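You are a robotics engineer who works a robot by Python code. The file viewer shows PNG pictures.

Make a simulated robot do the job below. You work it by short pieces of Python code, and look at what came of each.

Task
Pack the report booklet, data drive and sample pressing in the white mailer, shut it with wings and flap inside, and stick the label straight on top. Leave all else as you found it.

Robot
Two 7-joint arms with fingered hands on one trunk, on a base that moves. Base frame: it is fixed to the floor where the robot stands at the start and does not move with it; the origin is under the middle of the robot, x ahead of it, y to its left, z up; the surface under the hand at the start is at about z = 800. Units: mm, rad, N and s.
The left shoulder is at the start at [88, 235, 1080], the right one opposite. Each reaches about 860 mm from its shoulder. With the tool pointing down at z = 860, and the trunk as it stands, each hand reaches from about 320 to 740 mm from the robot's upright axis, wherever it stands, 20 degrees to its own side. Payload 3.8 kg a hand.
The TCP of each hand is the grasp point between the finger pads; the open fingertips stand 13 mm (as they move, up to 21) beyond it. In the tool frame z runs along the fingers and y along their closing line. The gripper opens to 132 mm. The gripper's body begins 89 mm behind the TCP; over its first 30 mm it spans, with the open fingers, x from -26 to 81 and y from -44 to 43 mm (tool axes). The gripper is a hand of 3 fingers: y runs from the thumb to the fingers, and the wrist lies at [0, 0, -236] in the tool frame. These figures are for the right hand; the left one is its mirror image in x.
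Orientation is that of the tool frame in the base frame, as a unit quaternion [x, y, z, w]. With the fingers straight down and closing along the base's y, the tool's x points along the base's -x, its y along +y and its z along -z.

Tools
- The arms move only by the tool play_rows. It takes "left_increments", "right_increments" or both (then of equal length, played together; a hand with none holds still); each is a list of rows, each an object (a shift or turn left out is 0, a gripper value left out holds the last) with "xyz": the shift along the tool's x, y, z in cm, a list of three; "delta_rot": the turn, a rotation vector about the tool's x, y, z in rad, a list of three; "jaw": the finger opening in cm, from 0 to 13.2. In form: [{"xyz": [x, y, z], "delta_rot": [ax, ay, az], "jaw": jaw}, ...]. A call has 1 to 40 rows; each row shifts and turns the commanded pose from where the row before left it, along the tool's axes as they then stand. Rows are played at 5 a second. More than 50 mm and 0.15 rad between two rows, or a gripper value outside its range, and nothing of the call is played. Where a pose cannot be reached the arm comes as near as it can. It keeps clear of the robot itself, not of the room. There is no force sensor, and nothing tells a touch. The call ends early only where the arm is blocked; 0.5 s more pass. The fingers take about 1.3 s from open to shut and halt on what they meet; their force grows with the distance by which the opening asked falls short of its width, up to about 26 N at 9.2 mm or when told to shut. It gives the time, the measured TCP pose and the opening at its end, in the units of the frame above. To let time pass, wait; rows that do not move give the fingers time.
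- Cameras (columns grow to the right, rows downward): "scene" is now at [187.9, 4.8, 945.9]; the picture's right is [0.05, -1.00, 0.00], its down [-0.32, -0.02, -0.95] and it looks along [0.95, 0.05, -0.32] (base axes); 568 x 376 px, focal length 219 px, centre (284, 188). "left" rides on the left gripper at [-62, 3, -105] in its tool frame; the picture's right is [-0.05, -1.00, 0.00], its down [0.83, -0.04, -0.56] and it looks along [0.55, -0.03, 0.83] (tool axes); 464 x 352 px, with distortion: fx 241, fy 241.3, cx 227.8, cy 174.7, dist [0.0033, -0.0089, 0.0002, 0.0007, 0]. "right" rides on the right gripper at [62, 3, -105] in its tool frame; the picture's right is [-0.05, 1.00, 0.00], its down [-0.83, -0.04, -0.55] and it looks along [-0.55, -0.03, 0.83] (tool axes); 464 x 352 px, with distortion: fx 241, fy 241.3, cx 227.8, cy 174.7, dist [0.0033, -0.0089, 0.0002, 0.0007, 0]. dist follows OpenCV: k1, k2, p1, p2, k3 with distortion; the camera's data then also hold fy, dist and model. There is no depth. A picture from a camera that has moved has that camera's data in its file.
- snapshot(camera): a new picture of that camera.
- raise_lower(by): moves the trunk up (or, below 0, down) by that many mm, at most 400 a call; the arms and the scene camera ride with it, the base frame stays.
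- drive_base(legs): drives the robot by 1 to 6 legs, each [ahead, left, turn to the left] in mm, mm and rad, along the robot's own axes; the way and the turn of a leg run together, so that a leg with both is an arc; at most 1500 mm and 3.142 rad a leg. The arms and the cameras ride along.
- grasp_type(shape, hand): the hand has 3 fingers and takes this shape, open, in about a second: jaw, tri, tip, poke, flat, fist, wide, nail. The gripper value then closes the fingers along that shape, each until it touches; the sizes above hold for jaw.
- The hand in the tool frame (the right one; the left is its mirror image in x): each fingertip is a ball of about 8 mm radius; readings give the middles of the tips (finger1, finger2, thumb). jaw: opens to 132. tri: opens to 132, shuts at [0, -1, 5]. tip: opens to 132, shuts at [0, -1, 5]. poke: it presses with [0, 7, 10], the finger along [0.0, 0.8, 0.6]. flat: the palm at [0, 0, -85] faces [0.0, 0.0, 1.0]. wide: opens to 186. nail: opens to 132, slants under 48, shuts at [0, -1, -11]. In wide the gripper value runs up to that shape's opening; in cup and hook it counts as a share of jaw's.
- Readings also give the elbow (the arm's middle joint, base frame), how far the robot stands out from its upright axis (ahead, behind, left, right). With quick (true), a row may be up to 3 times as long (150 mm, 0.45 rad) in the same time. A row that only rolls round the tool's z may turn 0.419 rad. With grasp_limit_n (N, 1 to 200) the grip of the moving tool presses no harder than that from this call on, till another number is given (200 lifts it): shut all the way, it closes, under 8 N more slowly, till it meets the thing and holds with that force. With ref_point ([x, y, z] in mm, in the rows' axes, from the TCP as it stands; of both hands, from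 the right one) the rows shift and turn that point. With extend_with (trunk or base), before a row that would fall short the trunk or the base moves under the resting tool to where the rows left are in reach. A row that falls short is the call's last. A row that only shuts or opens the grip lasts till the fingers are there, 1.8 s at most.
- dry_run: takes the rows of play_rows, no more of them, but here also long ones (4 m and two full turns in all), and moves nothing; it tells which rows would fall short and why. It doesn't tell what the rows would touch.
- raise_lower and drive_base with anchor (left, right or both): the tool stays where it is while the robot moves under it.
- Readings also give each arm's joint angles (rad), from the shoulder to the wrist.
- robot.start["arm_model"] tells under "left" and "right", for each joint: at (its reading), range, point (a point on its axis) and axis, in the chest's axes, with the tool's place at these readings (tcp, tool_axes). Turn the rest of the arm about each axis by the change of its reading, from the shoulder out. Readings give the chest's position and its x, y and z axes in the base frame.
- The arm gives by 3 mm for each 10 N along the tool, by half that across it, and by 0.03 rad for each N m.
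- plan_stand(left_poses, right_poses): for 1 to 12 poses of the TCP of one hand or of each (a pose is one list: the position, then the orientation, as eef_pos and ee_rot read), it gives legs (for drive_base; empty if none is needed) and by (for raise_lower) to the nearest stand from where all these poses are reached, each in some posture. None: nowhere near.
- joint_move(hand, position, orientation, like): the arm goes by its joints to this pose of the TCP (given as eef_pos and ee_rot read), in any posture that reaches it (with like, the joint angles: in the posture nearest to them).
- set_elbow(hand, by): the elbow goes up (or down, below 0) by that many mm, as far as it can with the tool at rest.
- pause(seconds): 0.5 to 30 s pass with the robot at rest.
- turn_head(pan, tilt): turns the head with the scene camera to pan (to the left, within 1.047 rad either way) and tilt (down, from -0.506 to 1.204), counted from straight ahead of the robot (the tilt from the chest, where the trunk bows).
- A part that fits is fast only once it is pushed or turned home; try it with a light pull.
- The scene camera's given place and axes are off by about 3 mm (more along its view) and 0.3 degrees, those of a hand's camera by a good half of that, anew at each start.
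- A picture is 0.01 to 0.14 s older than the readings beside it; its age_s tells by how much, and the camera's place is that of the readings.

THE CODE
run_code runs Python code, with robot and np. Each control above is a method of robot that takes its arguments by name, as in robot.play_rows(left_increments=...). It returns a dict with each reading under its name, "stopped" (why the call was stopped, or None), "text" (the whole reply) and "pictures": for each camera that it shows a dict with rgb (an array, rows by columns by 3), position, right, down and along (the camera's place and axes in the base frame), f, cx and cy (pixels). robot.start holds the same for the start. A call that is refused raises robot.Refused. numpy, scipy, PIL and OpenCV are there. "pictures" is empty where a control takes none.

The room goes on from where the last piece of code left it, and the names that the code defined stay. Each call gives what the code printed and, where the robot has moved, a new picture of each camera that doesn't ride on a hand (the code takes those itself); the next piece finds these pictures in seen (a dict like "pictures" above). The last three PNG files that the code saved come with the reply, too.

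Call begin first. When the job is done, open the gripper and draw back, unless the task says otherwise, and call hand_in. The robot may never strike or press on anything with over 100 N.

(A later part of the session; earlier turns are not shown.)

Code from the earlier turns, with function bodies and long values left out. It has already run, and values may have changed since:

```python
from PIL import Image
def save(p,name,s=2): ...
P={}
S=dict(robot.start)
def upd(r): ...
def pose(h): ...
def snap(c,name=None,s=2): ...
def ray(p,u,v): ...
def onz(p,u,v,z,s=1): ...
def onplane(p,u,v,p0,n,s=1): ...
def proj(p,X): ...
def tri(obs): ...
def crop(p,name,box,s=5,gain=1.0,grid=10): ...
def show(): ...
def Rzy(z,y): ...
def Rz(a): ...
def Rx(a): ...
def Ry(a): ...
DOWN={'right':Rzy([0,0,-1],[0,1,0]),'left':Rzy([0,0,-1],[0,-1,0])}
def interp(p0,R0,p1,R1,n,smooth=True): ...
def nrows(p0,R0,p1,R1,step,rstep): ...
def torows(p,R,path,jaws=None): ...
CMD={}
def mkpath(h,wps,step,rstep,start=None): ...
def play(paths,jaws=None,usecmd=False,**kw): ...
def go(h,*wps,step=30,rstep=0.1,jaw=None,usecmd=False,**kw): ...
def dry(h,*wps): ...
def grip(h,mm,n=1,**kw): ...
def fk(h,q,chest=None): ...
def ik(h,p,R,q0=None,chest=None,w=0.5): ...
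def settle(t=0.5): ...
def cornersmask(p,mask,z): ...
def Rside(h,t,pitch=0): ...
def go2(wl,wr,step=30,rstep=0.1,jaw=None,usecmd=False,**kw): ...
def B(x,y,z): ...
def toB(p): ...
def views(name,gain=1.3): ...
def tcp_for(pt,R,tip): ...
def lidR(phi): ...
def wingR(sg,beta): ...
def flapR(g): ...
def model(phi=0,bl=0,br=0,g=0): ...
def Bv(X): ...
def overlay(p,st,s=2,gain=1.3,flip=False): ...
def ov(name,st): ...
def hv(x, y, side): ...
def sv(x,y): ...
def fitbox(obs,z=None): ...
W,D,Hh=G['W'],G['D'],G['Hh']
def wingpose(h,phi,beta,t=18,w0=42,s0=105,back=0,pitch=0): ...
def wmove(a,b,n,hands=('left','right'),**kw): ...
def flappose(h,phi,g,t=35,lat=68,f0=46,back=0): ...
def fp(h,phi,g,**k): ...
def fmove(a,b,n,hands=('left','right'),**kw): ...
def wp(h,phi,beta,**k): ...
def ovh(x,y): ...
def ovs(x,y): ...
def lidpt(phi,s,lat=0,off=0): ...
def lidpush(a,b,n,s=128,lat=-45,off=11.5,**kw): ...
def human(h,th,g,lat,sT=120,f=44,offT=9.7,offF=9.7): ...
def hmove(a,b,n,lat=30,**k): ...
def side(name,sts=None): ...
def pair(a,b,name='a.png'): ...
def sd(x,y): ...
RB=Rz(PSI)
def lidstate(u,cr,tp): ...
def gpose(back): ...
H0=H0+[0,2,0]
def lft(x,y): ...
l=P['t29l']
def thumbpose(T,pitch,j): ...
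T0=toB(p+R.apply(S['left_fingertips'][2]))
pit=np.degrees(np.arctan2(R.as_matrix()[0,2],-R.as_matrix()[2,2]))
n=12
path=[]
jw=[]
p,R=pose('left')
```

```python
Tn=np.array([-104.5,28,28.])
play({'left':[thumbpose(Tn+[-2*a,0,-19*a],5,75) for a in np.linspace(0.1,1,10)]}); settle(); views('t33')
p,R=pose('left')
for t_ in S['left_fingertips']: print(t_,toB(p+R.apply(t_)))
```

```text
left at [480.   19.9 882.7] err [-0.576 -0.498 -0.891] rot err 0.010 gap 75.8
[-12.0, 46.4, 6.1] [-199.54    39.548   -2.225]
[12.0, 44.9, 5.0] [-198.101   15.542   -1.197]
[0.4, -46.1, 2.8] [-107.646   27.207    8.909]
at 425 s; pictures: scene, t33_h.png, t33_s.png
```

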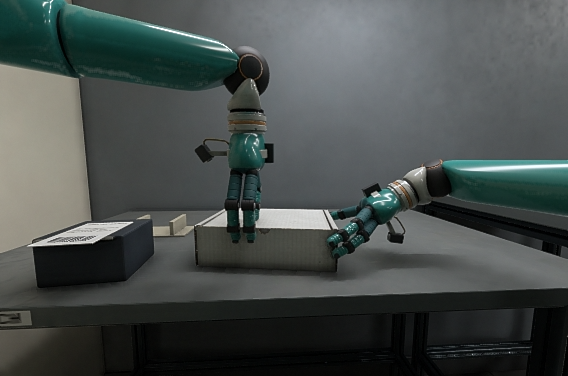

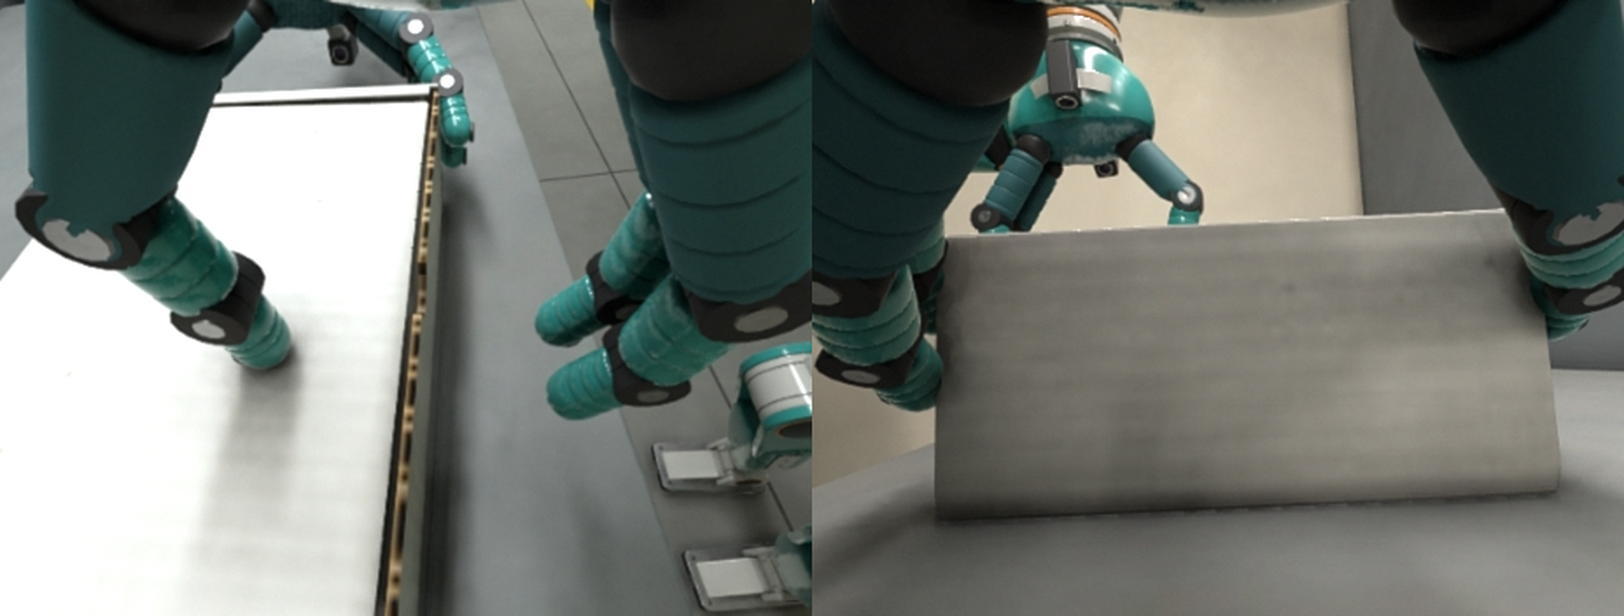

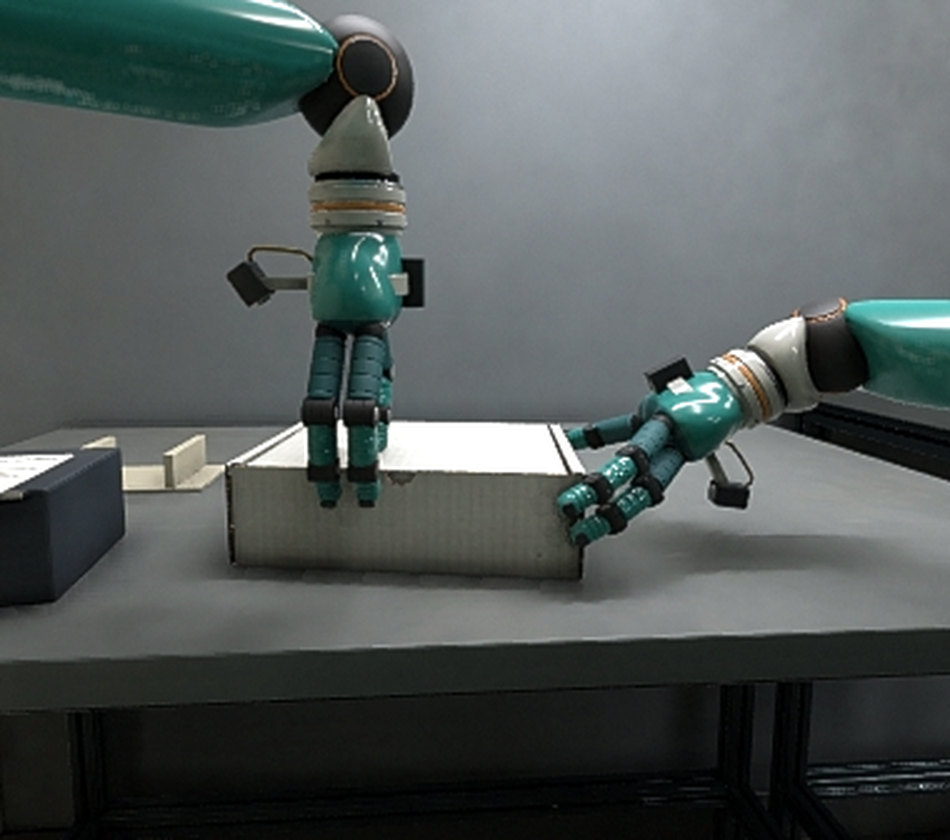

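```python
p,R=CMD['left']
go('left',(p+[0,0,-2],R),step=1,usecmd=True); settle(1); pa=snap('scene')
pp,RR=pose('left'); print(S['left_fingertips'],toB(pp+RR.apply(S['left_fingertips'][2])))
go('left',(p+[0,0,30],R),step=4,usecmd=True); settle(2); views('t34'); pb=P['t34s']
crop(pa,'a',(185,195,355,280),7,1.2); crop(pb,'b',(185,195,355,280),7,1.2)
m=Image.new('RGB',(1190,1190)); m.paste(Image.open('a.png'),(0,0)); m.paste(Image.open('b.png'),(0,595)); m.save('c.png')
import os; os.remove('a.png'); os.remove('b.png')
```

```text
left at [477.9  20.5 881.6] err [-2.676  0.102  0.009] rot err 0.012 gap 75.4
[[-12.0, 46.4, 6.1], [12.0, 44.9, 5.0], [-0.2, -46.4, 4.2]] [-109.265   28.133    7.071]
left at [479.8  20.5 911.2] err [-0.776  0.102 -2.391] rot err 0.007 gap 74.9
at 431 s; pictures: scene, t34_h.png, t34_s.png, c.png
```

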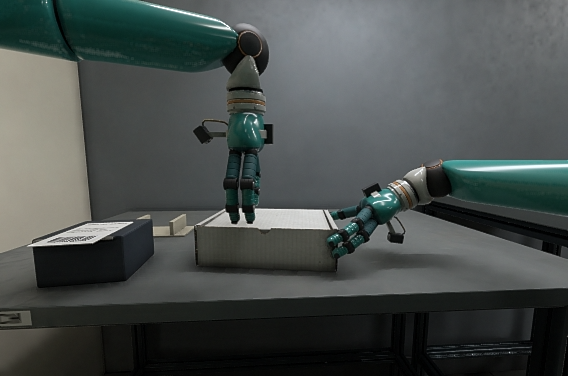

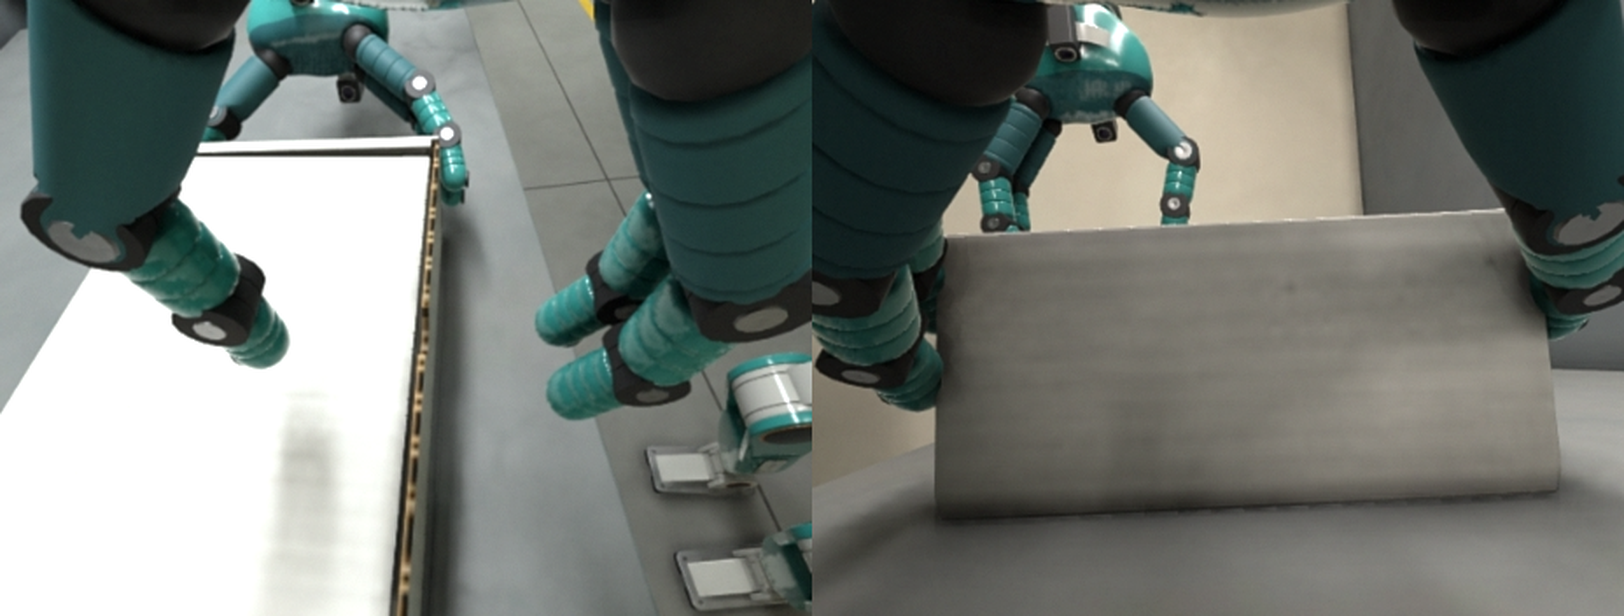

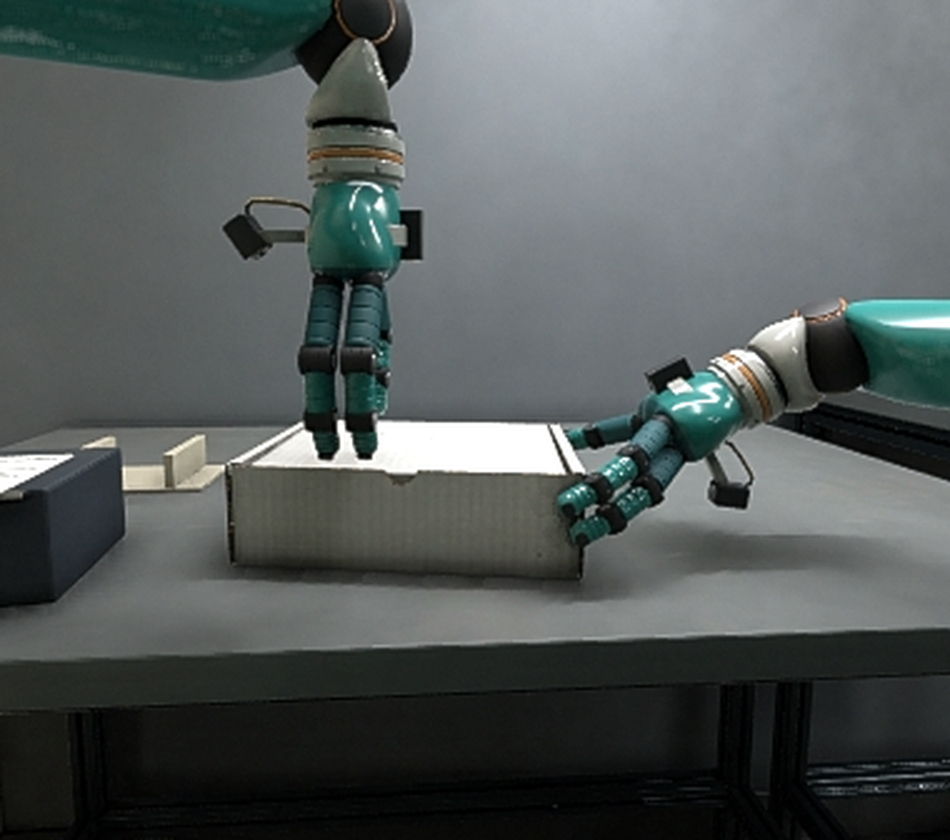

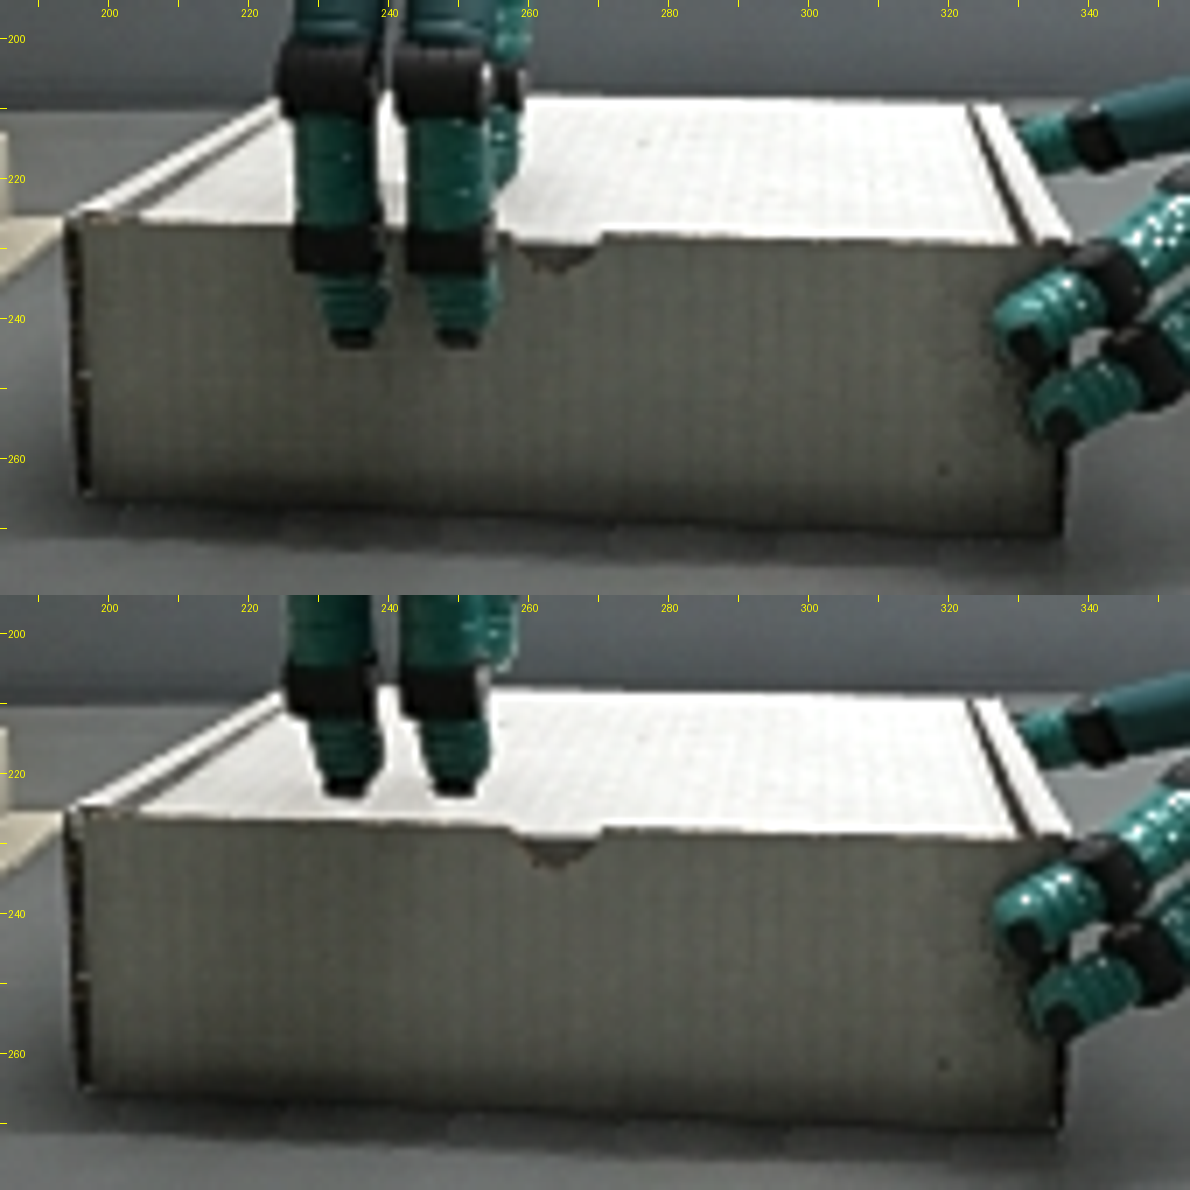

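```python
p,R=pose('left'); go('left',(p+[0,0,50],R),step=15)
grip('right',176,2); grip('right',186,3)
p,R=pose('right'); go('right',(p-R.apply([0,0,70]),R),step=10)
go('right',([500,-300,980],Rside('right',30)),([440,-300,1000],DOWN['right']),step=25)
upd(robot.grasp_type(shape='jaw',hand='right'))
go('left',([500,0,1000],DOWN['left']),step=20,jaw=132); go('left',([520,-20,985],DOWN['left'])); settle(1); snap('left','b1'); show()
```

```text
left at [480.7  21.8 962.7] err [0.8 1.3 1.7] rot err 0.003 gap 74.9
right gap 173.9 [[11.7, 96.3, -9.2], [-12.2, 95.0, -8.9], [-0.1, -96.7, -11.4]]
right gap 185.9 [[12.0, 102.6, -13.8], [-11.7, 102.5, -13.7], [-0.2, -102.0, -16.1]]
right at [ 535.9 -187.9  876.2] err [ 0.13  -0.849 -0.73 ] rot err 0.000 gap 185.9
right at [ 439.8 -299.6 1000.6] err [-0.2  0.4  0.6] rot err 0.003 gap 185.9
left at [498.4   2.1 997.7] err [-1.6  2.1 -2.3] rot err 0.004 gap 131.8
left at [519.5 -21.4 987.9] err [-0.5 -1.4  2.9] rot err 0.004 gap 131.8
left [519.4 -21.  988. ] x [ 1.    -0.006  0.002] y [-0.006 -1.     0.002] z [ 0.002 -0.002 -1.   ] gap 131.8 q [2.19, 0.581, -1.344, 1.028, 1.768, -1.695, -0.602]
right [ 439.8 -299.7 1000.8] x [-1.     0.    -0.002] y [0. 1. 0.] z [ 0.002  0.    -1.   ] gap 131.9 q [1.871, 1.293, -1.016, 1.655, 1.744, -1.833, -0.771]
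t 448.1 base [-80.9, -16.9, -0.03] trunk [-392.0, 89.0]
at 448 s; pictures: scene, b1.png
```

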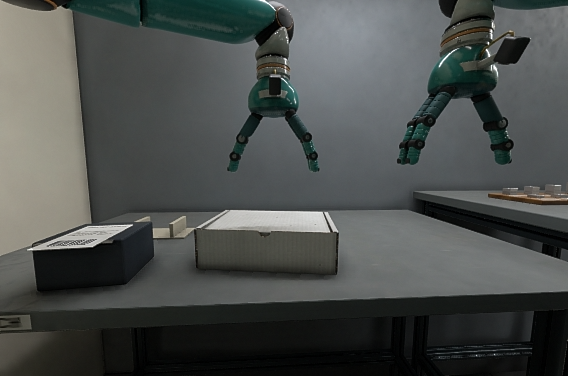

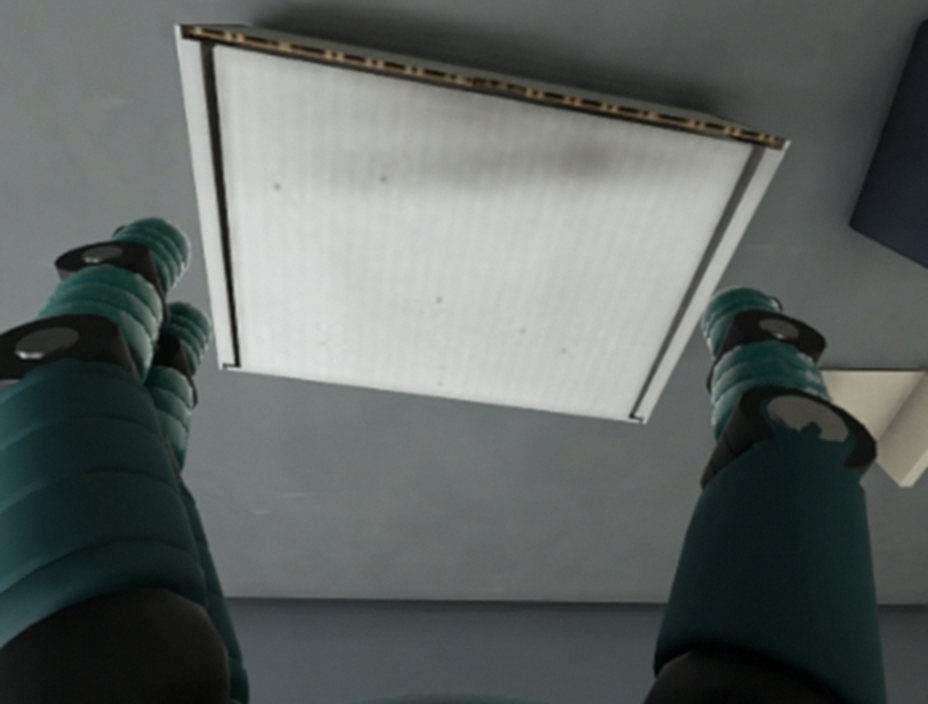

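```python
def r2(x,y): return x/2-0.25,y/2-0.25
b=P['b1']
v=fitbox([(b,r2(174,24),(-D,-W,0),1),(b,r2(791,141),(-D,W,0),1),(b,r2(645,423),(1,W,0),1),(b,r2(219,368),(1,-W,0),1)])
H0=v[:3]; PSI=v[3]; RB=Rz(PSI); print('centre',B(-78.5,0,0))
go('left',([440,265,950],Rz(0.13)*DOWN['left']),step=25); settle(1); snap('left','lb1')
go('left',([385,260,930],Rz(0.13)*Ry(-0.35)*DOWN['left']),step=25); settle(1); snap('left','lb2'); show()
```

```text
[633.732 -22.043 873.177  -0.118] [-0.4  0.7  0.2  0.8  1.2 -0.8 -0.7 -1.3 -0.2]
centre [555.778 -12.799 873.177]
left at [439.9 263.5 950.4] err [-0.1 -1.5  0.4] rot err 0.005 gap 131.8
left at [385.2 260.2 925.9] err [ 0.2  0.2 -4.1] rot err 0.008 gap 131.8
left [385.4 260.2 926.3] x [0.931 0.13  0.342] y [ 0.138 -0.99  -0.   ] z [ 0.338  0.047 -0.94 ] gap 131.8 q [1.824, 1.686, -1.271, 2.337, 1.443, -1.351, -0.267]
right [ 439.8 -299.7 1000.9] x [-1.     0.    -0.004] y [0. 1. 0.] z [ 0.004  0.    -1.   ] gap 131.9 q [1.864, 1.292, -1.023, 1.655, 1.742, -1.826, -0.773]
t 454.3 base [-80.9, -16.9, -0.03] trunk [-392.0, 89.0]
at 454 s; pictures: scene, lb1.png, lb2.png
```

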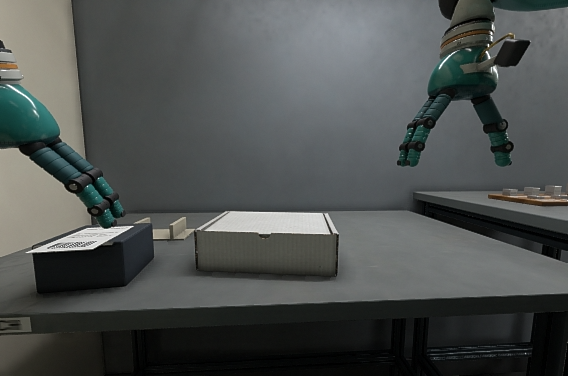

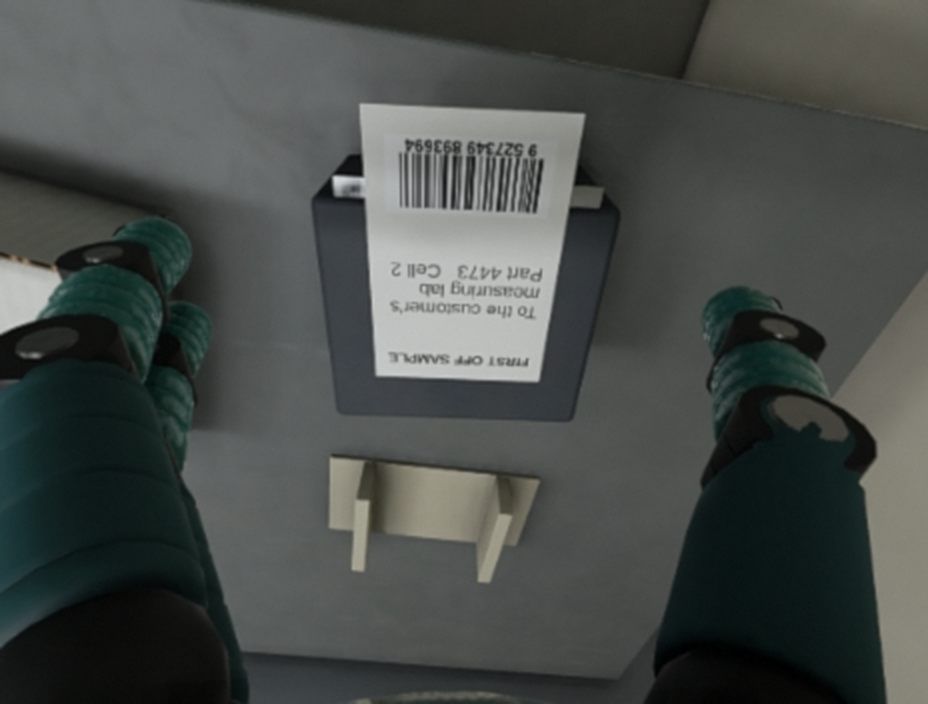

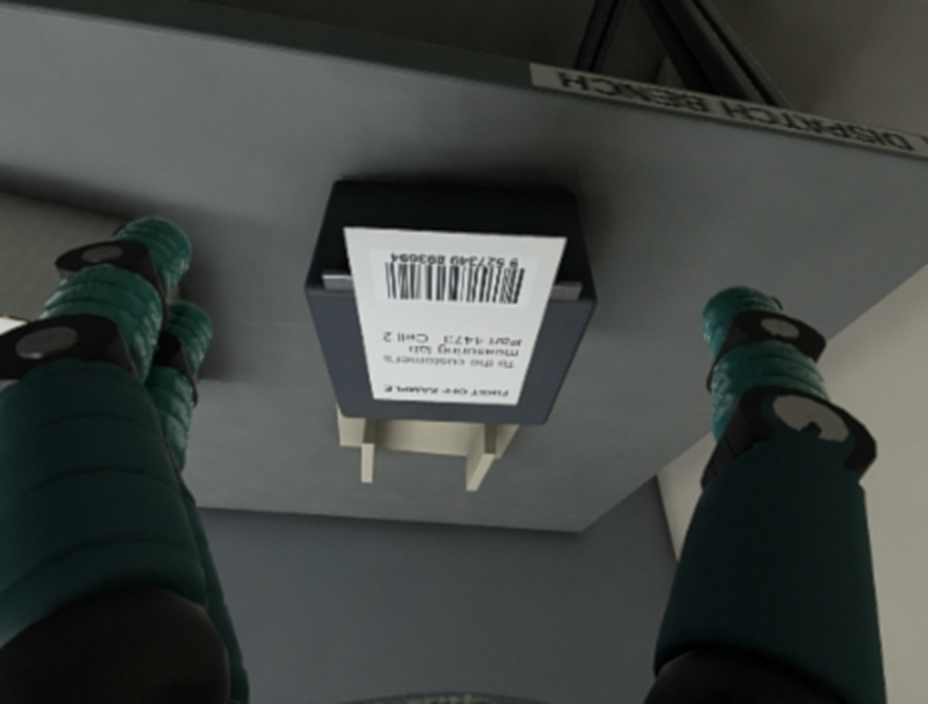

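```python
a,b=P['lb1'],P['lb2']
cs={'FR':((359,103),(343,227)),'FL':((585,114),(567,238)),'BL':((539,382),(518,405)),'BR':((376,376),(372,399)),'barR':((333,176),(323,274)),'barL':((604,187),(581,283))}
L={}
for k,(p1,p2) in cs.items(): L[k],e=tri([(a,*p1,2),(b,*p2,2)]); print(k,L[k],e,onz(a,*p1,875,2),onz(b,*p2,875,2))
C={k:onz(a,*v[0],875,2) for k,v in cs.items()}
dl=C['BL']+C['BR']-C['FL']-C['FR']; LY=np.arctan2(dl[1],dl[0]); LF=(C['FL']+C['FR'])/2
print('yaw',LY,'front mid',LF,'len',np.linalg.norm(dl)/2,'wid',np.linalg.norm(C['FL']-C['FR']))
def Rlab(yaw,tilt=0): return Rz(yaw)*Ry(np.radians(tilt))*Rzy([1,0,0],[0,0,-1])
c0=np.array(S['chest position']);A0=np.array(S['chest axes']).T
for d in ([0,0,0],[-70,0,0],[-110,0,0]):
    q=[1.2,0.9,-1.1,2.1,-0.5,-1.5,-1.5]
    for pos,R in (([360,258,875],Rlab(LY)),([405,264,875],Rlab(LY)),([400,264,930],Rlab(LY)),([510,-8,915],Rlab(PSI,22))):
        q,e,er=ik('left',np.array(pos,float),R,q,chest=(c0+d,A0)); pts=fk('left',q,(c0+d,A0))[2]; print(d,pos,q,round(e,1),round(er,3),pts[3].round())
    print('right',ik('right',np.array([590,-20,890.]),Ry(-0.2)*DOWN['right'],chest=(c0+d,A0)))
```

```text
FR [406.281 224.203 874.524] [0.5, 0.5] [406.226 223.741 875.   ] [405.79  224.814 875.   ]
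FL [395.704 300.242 874.341] [0.6, 0.6] [395.765 299.493 875.   ] [395.154 300.559 875.   ]
BL [509.726 316.627 874.253] [0.8, 0.8] [509.249 315.592 875.   ] [508.554 317.014 875.   ]
BR [520.16  239.754 874.441] [0.2, 0.2] [519.747 239.599 875.   ] [519.145 239.969 875.   ]
barR [432.436 216.282 872.721] [0.6, 0.6] [431.8   216.108 875.   ] [429.913 217.398 875.   ]
barL [418.62  315.817 870.898] [0.1, 0.1] [417.766 314.293 875.   ] [414.773 313.76  875.   ]
yaw 0.139859903008829 front mid [400.996 261.617 875.   ] len 114.62149475603815 wid 76.47064906903739
[0, 0, 0] [360, 258, 875] [-0.022  0.68  -0.35   2.493 -1.018 -0.924 -1.815] 0.1 0.0 [-95. 424. 844.]
[0, 0, 0] [405, 264, 875] [ 0.113  0.705 -0.313  2.404 -0.892 -0.931 -1.842] 0.0 0.0 [-51. 427. 836.]
[0, 0, 0] [400, 264, 930] [ 0.099  0.187 -0.002  2.493 -0.449 -0.652 -2.611] 13.3 0.026 [-84. 287. 777.]
[0, 0, 0] [510, -8, 915] [ 0.771 -0.196 -0.286  2.077 -0.498 -1.285 -2.906] 0.0 0.0 [102. 120. 797.]
right (array([ 2.007,  0.382, -1.256,  0.814,  1.404, -1.476, -0.74 ]), np.float64(0.003368031087494608), np.float64(7.438150711800839e-06))
[-70, 0, 0] [360, 258, 875] [ 0.859  1.291 -1.218  2.378 -0.792 -1.577 -1.271] 0.0 0.0 [ 68. 498. 983.]
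[-70, 0, 0] [405, 264, 875] [ 0.927  1.285 -1.181  2.261 -0.706 -1.474 -1.239] 0.0 0.0 [ 82. 493. 989.]
[-70, 0, 0] [400, 264, 930] [ 0.985  1.382 -1.12   2.402 -0.575 -1.505 -1.305] 0.0 0.0 [  83.  503. 1023.]
[-70, 0, 0] [510, -8, 915] [ 1.5    0.707 -1.11   1.877  0.081 -1.396 -1.733] 0.0 0.0 [233. 311. 988.]
right (array([ 2.099,  0.14 , -1.477,  0.191,  1.668, -1.336, -1.105]), np.float64(21.84987324617012), np.float64(0.05594770818225375))
[-110, 0, 0] [360, 258, 875] [ 0.916  1.268 -1.175  2.275 -0.715 -1.491 -1.261] 0.0 0.0 [ 42. 491. 983.]
[-110, 0, 0] [405, 264, 875] [ 0.981  1.249 -1.148  2.145 -0.649 -1.385 -1.236] 0.0 0.0 [ 56. 484. 987.]
[-110, 0, 0] [400, 264, 930] [ 1.039  1.344 -1.092  2.28  -0.519 -1.414 -1.307] 0.0 0.0 [  56.  495. 1020.]
[-110, 0, 0] [510, -8, 915] [ 1.54   0.691 -1.114  1.724  0.113 -1.276 -1.751] 0.0 0.0 [199. 302. 997.]
right (array([ 2.088,  0.158, -1.483,  0.19 ,  1.667, -1.269, -1.123]), np.float64(45.85137484992995), np.float64(0.11535531514947373))
at 454 s; pictures: none, as the robot has not moved
```

```python
go('left',([440,255,990],Rlab(LY,70)),step=25,jaw=36)
r=upd(robot.drive_base(legs=[[-60,0,0]]))
ux=Rz(LY).apply([1,0,0]); LF[2]=874.5
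RL=Rlab(LY)
wps=[(LF-ux*30+[0,0,70],Rlab(LY,35)),(LF-ux*45+[0,0,20],Rlab(LY,8)),(LF-ux*35,RL)]
dry('left',*wps,(LF+ux*5,RL))
go('left',*wps,step=15); go('left',(LF-ux*25,RL),step=5); settle(); 
upd(robot.turn_head(pan=0.6,tilt=0.3)); p=snap('left'); P['lb3']=p
Image.fromarray(p['rgb']).rotate(90,expand=True).resize((880,1160),Image.BICUBIC).save('a.png'); show(); print(S['left_elbow'],S['stands out'])
```

```text
left at [438.2 254.2 990.6] err [-1.8 -0.8  0.6] rot err 0.008 gap 35.7
left hand would fall short: row 1, 2, 3, 4 (row 1: joint 4 at its end (1 is at the shoulder); short by 11.0 mm and 0.14 rad; another posture of the arm reaches the last pose; with extend_with the robot looks for a place from which the rows are in reach)
left fingertips at the last pose, as now bent (base frame): [[410.0, 274.0, 849.0], [413.0, 251.0, 849.0], [410.0, 262.0, 901.0]]
left at [373.8 256.9 955.2] err [ 7.463  0.162 80.7  ] rot err 0.745 gap 35.8
left at [374.8 258.3 948.6] err [-1.44   0.168 74.1  ] rot err 0.694 gap 35.8
left [375.  258.  948.8] x [ 0.14 -0.99  0.  ] y [-0.632 -0.09  -0.77 ] z [ 0.763  0.108 -0.638] gap 35.8 q [0.841, 1.063, -0.112, 2.51, 0.592, -1.845, -2.077]
right [ 381.9 -297.  1000.7] x [-1.     0.    -0.004] y [0. 1. 0.] z [ 0.004  0.    -1.   ] gap 131.9 q [1.874, 1.293, -1.016, 1.655, 1.745, -1.834, -0.771]
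t 463.9 base [-136.1, -15.0, -0.032] trunk [-392.0, 90.0]
[103.9, 468.1, 944.4] [576.0, 280.0, 565.0, 528.0]
at 464 s; pictures: scene, a.png
```

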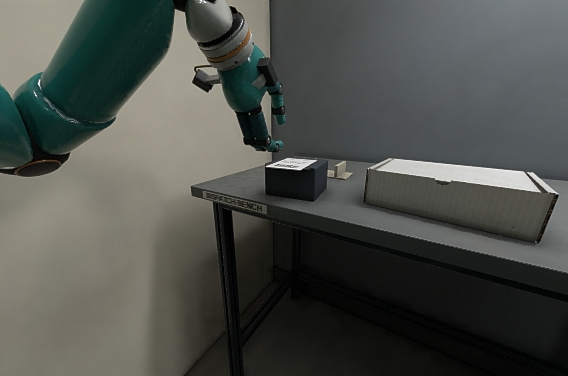

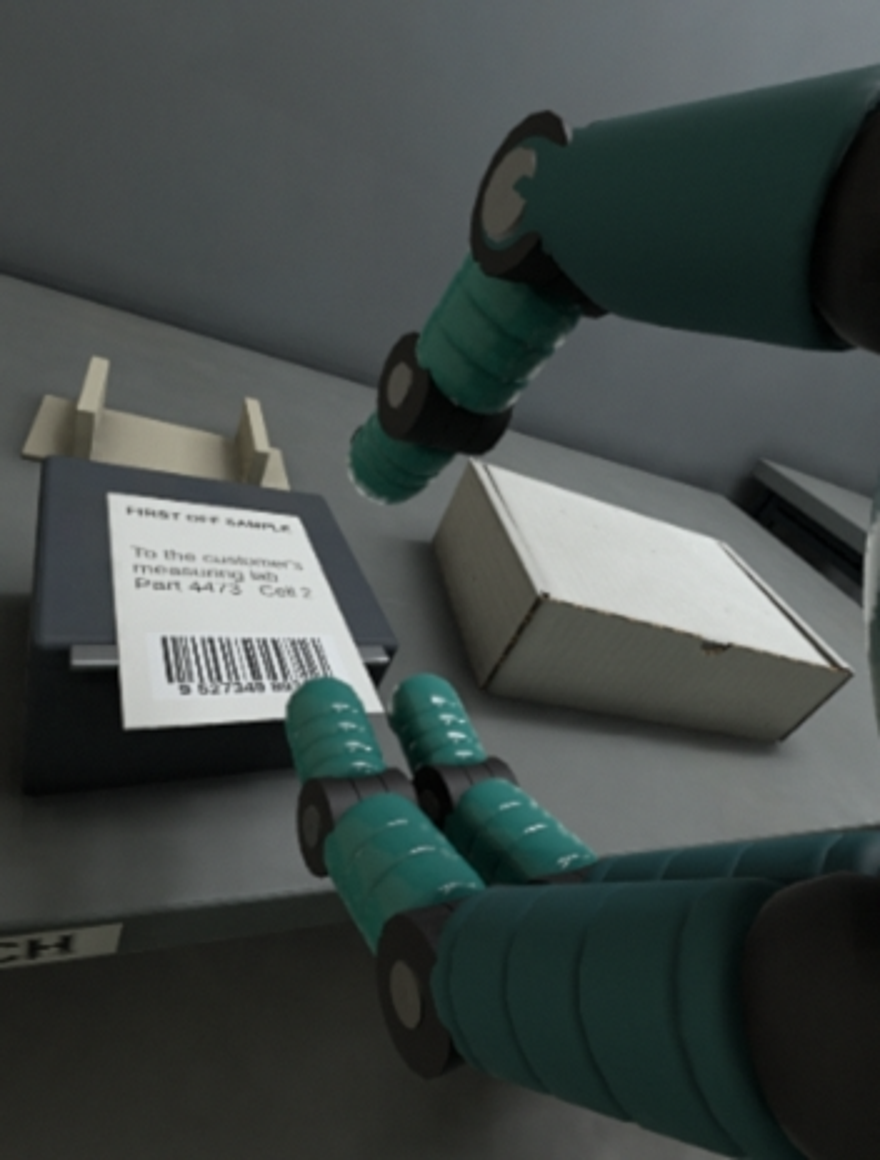

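```python
r=upd(robot.drive_base(legs=[[-70,0,0]]))
wps=[(LF-ux*45+[0,0,55],Rlab(LY,30)),(LF-ux*45+[0,0,10],Rlab(LY,5)),(LF-ux*35,RL)]
r=dry('left',*wps,(LF+ux*5,RL),(LF+ux*5+[0,0,60],RL))
if 'every row' in r['text']:
    go('left',*wps,step=15); go('left',(LF-ux*22,RL),step=5); settle()
    p=snap('left'); P['lb3']=p
    Image.fromarray(p['rgb']).rotate(90,expand=True).resize((880,1160),Image.BICUBIC).save('a.png'); show(); print(S['left_elbow'],S['stands out'])
```

```text
every row is in reach
left fingertips at the last pose, as now bent (base frame): [[409.0, 276.0, 908.0], [412.0, 252.0, 908.0], [410.0, 264.0, 960.0]]
left at [365.3 258.1 873.7] err [-1.037  1.362 -0.8  ] rot err 0.003 gap 35.8
left at [379.3 257.4 874.5] err [ 0.09 -1.15  0.  ] rot err 0.003 gap 35.8
left [379.1 257.4 874.4] x [ 0.141 -0.99   0.001] y [-0.003 -0.001 -1.   ] z [ 0.99   0.141 -0.003] gap 35.8 q [0.501, 0.855, -0.461, 2.161, -0.731, -1.052, -1.735]
right [ 311.5 -294.3 1000.1] x [-1.     0.    -0.002] y [0. 1. 0.] z [ 0.002  0.    -1.   ] gap 131.9 q [1.874, 1.293, -1.016, 1.655, 1.745, -1.834, -0.771]
t 469.3 base [-202.9, -11.7, -0.037] trunk [-392.0, 90.0]
[-54.5, 444.9, 851.8] [593.0, 280.0, 540.0, 528.0]
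at 469 s; pictures: scene, a.png
```

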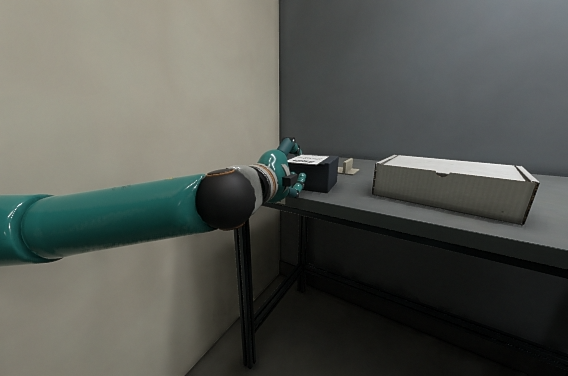

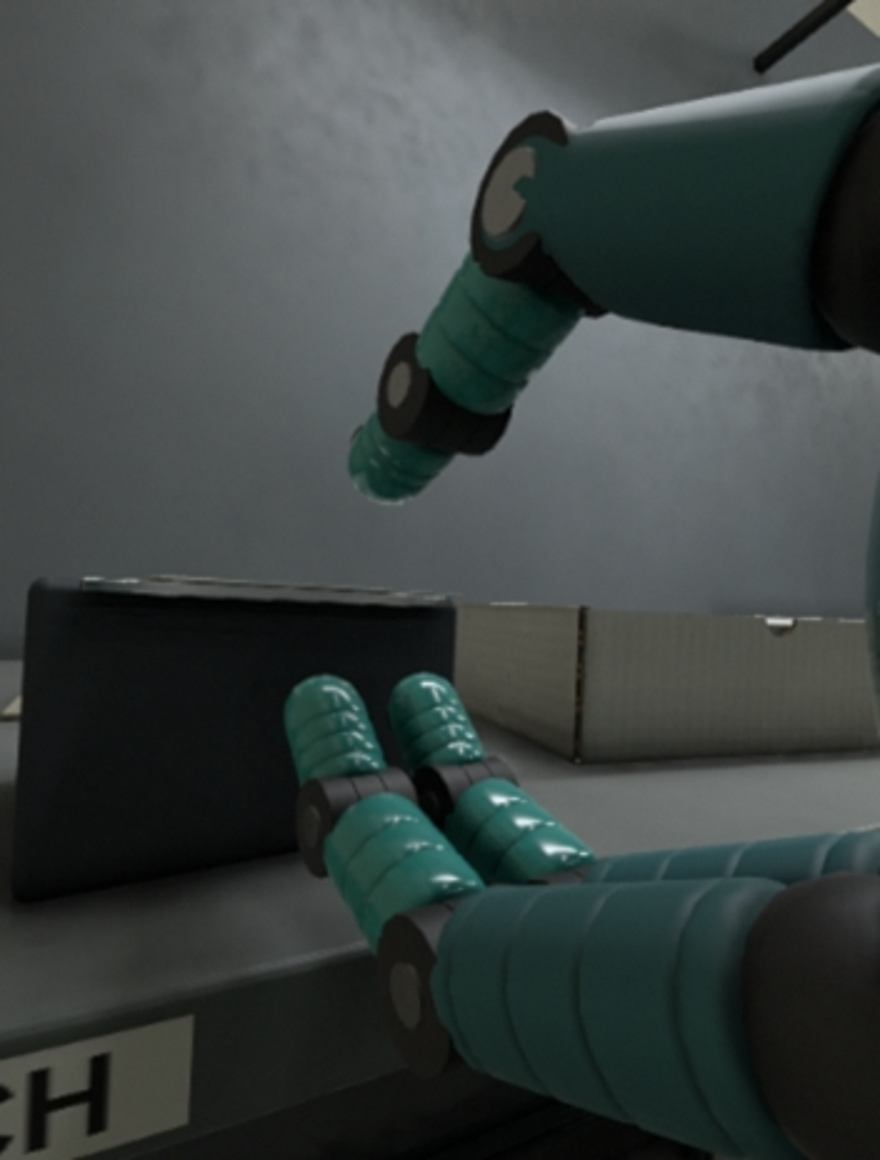

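```python
p=P['lb3']
def r90(x,y): return 463.5-y/2.5,x/2.5-0.5
for uv,pt in (((100,590),C['FL']),((445,602),C['FR'])): print(onplane(p,*r90(*uv),pt,ux))
Rv=Rz(0.1)*Rzy([0,np.sin(np.radians(55)),-np.cos(np.radians(55))],[-1,0,0])
wps=[([380,-120,1000],Rz(0.1)*Rzy([0,0.4,-1],[-1,0,0])),([410,90,920],Rv)]
r=dry('right',*wps)
if 'every row' in r['text']: go('right',*wps,step=25,jaw=110)
go('left',(LF+ux*5,RL),step=5,jaw=24); settle()
def lv(name):
    a=snap('left'); b=snap('right'); P[name+'l']=a; P[name+'r']=b
    A=Image.fromarray(a['rgb']).rotate(90,expand=True).crop((0,100,352,380)).resize((880,700),Image.BICUBIC)
    Bm=Image.fromarray(b['rgb']).rotate(180).resize((928,704),Image.BICUBIC)
    m=Image.new('RGB',(1808,704)); m.paste(A,(0,0)); m.paste(Bm,(880,0)); m.save(name+'.png')
lv('v1')
```

```text
[393.913 312.65  872.239]
[404.537 235.74  873.246]
every row is in reach
right fingertips at the last pose, as now bent (base frame): [[335.0, 80.0, 908.0], [334.0, 94.0, 928.0], [483.0, 101.0, 918.0]]
right at [409.4  88.7 920.7] err [-0.6 -1.3  0.7] rot err 0.004 gap 108.6
left at [407.  262.  874.1] err [ 1.053 -0.314 -0.4  ] rot err 0.004 gap 26.3
at 477 s; pictures: scene, v1.png
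```

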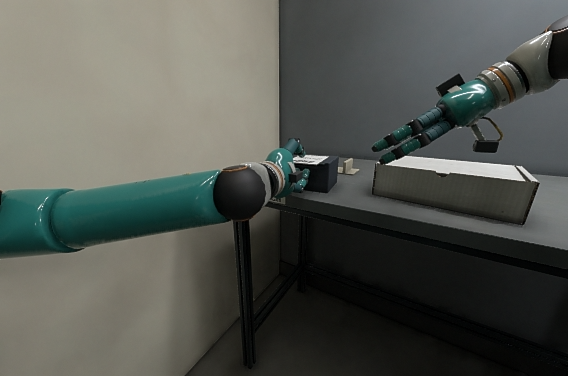

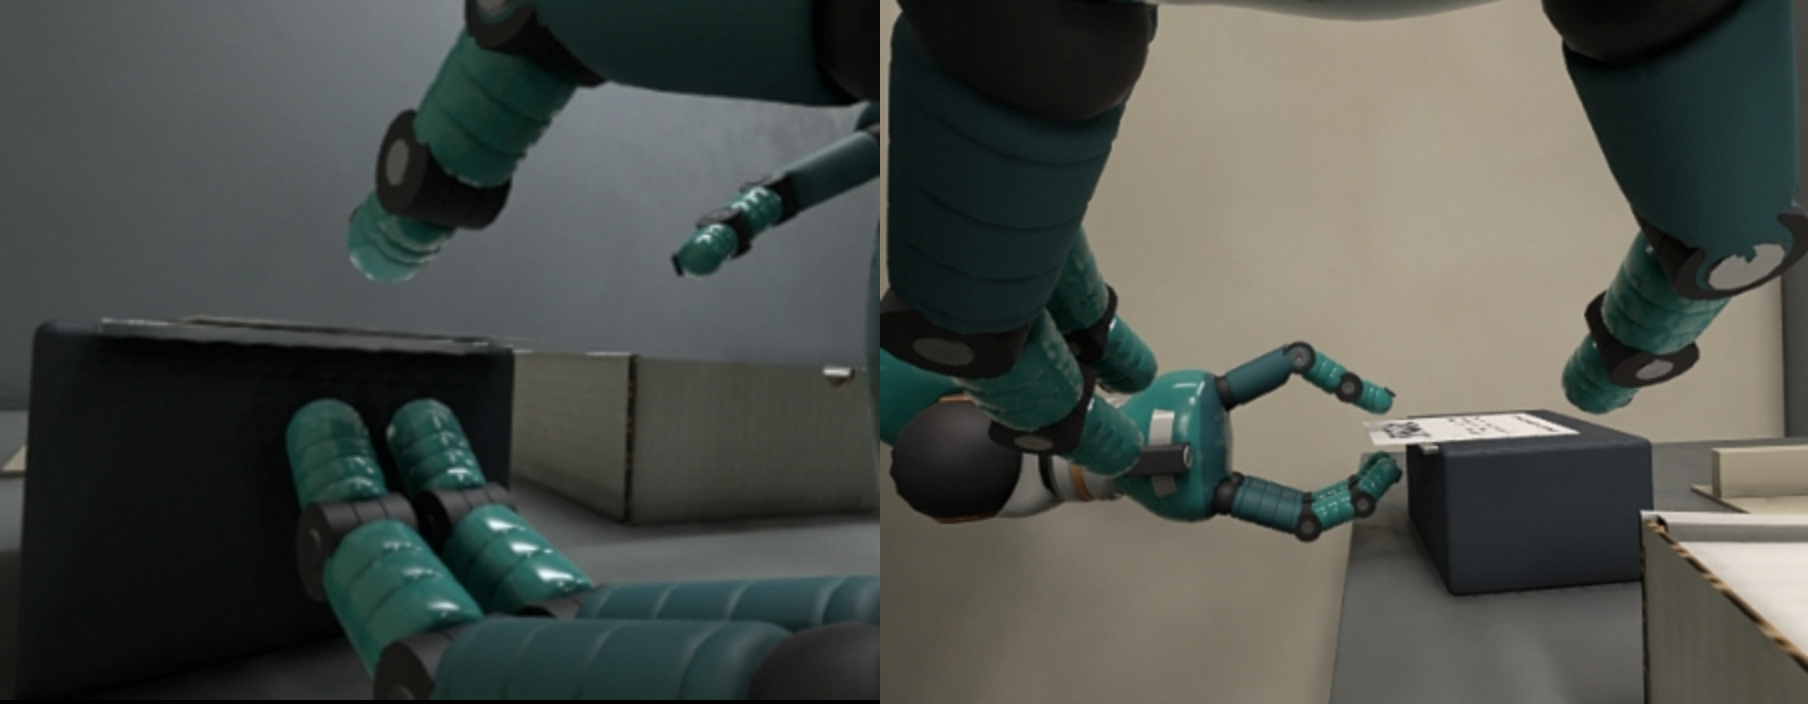

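```python
go('left',(LF+ux*5+[0,0,-0.5],RL))
grip('left',10,2,grasp_limit_n=5); grip('left',0,6); lv('v2')
```

```text
left at [405.  261.7 874.1] err [-0.947 -0.614  0.1  ] rot err 0.008 gap 26.3
left gap 9.3 [[-12.2, 13.2, 4.6], [11.7, 11.3, 4.9], [0.4, -13.7, 4.3]]
left gap 0.0 [[-11.6, 5.0, 4.7], [11.9, 6.3, 4.1], [0.2, -9.3, 4.3]]
at 481 s; pictures: scene, v2.png
```

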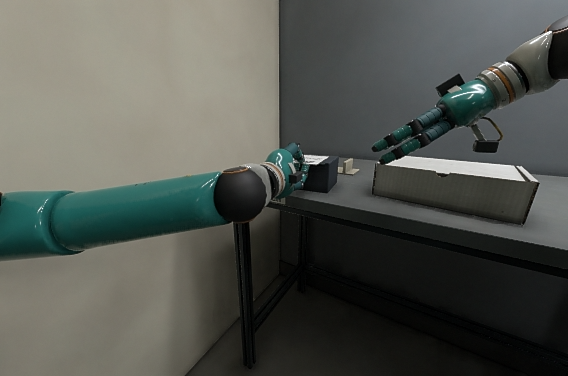

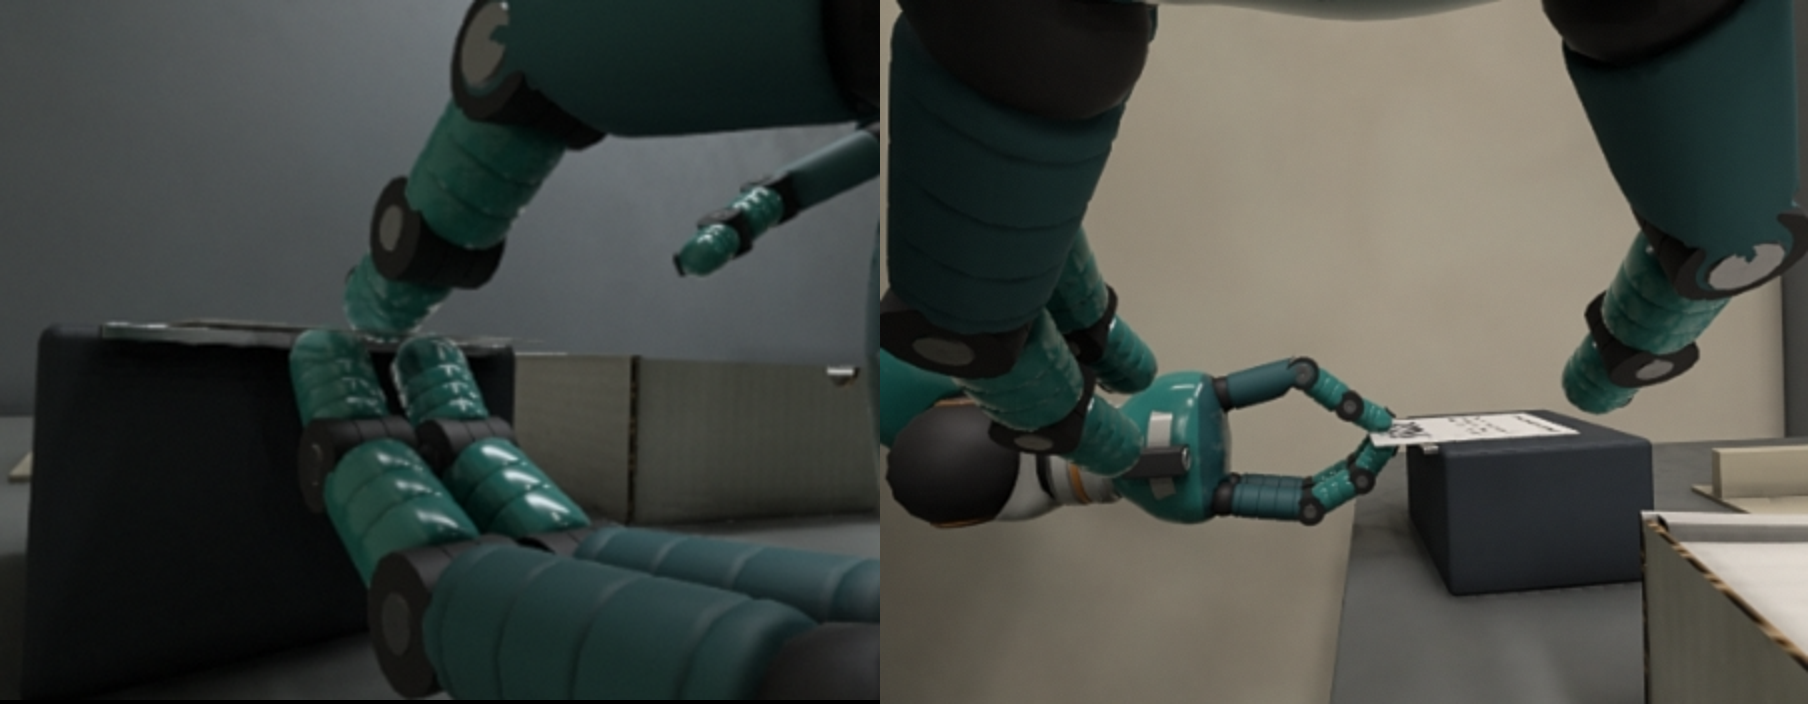

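```python
p,R=CMD['left']
go('left',(p+[0,0,6],R),step=2,usecmd=True); lv('v3'); print(S['left_fingertips'])
go('left',(p+[0,0,16],R),step=2.5,usecmd=True); settle(); lv('v4'); print(S['left_fingertips'])
```

```text
left at [404.  263.  880.1] err [-1.947  0.686  0.1  ] rot err 0.008 gap 0.0
[[-12.1, 6.2, 5.5], [12.0, 6.1, 5.0], [0.5, -7.6, 3.9]]
left at [405.5 264.1 890. ] err [-0.447  1.786  0.   ] rot err 0.010 gap 0.0
[[-11.9, 5.7, 6.2], [12.5, 6.0, 4.1], [0.5, -7.6, 3.9]]
at 484 s; pictures: scene, v3.png, v4.png
```

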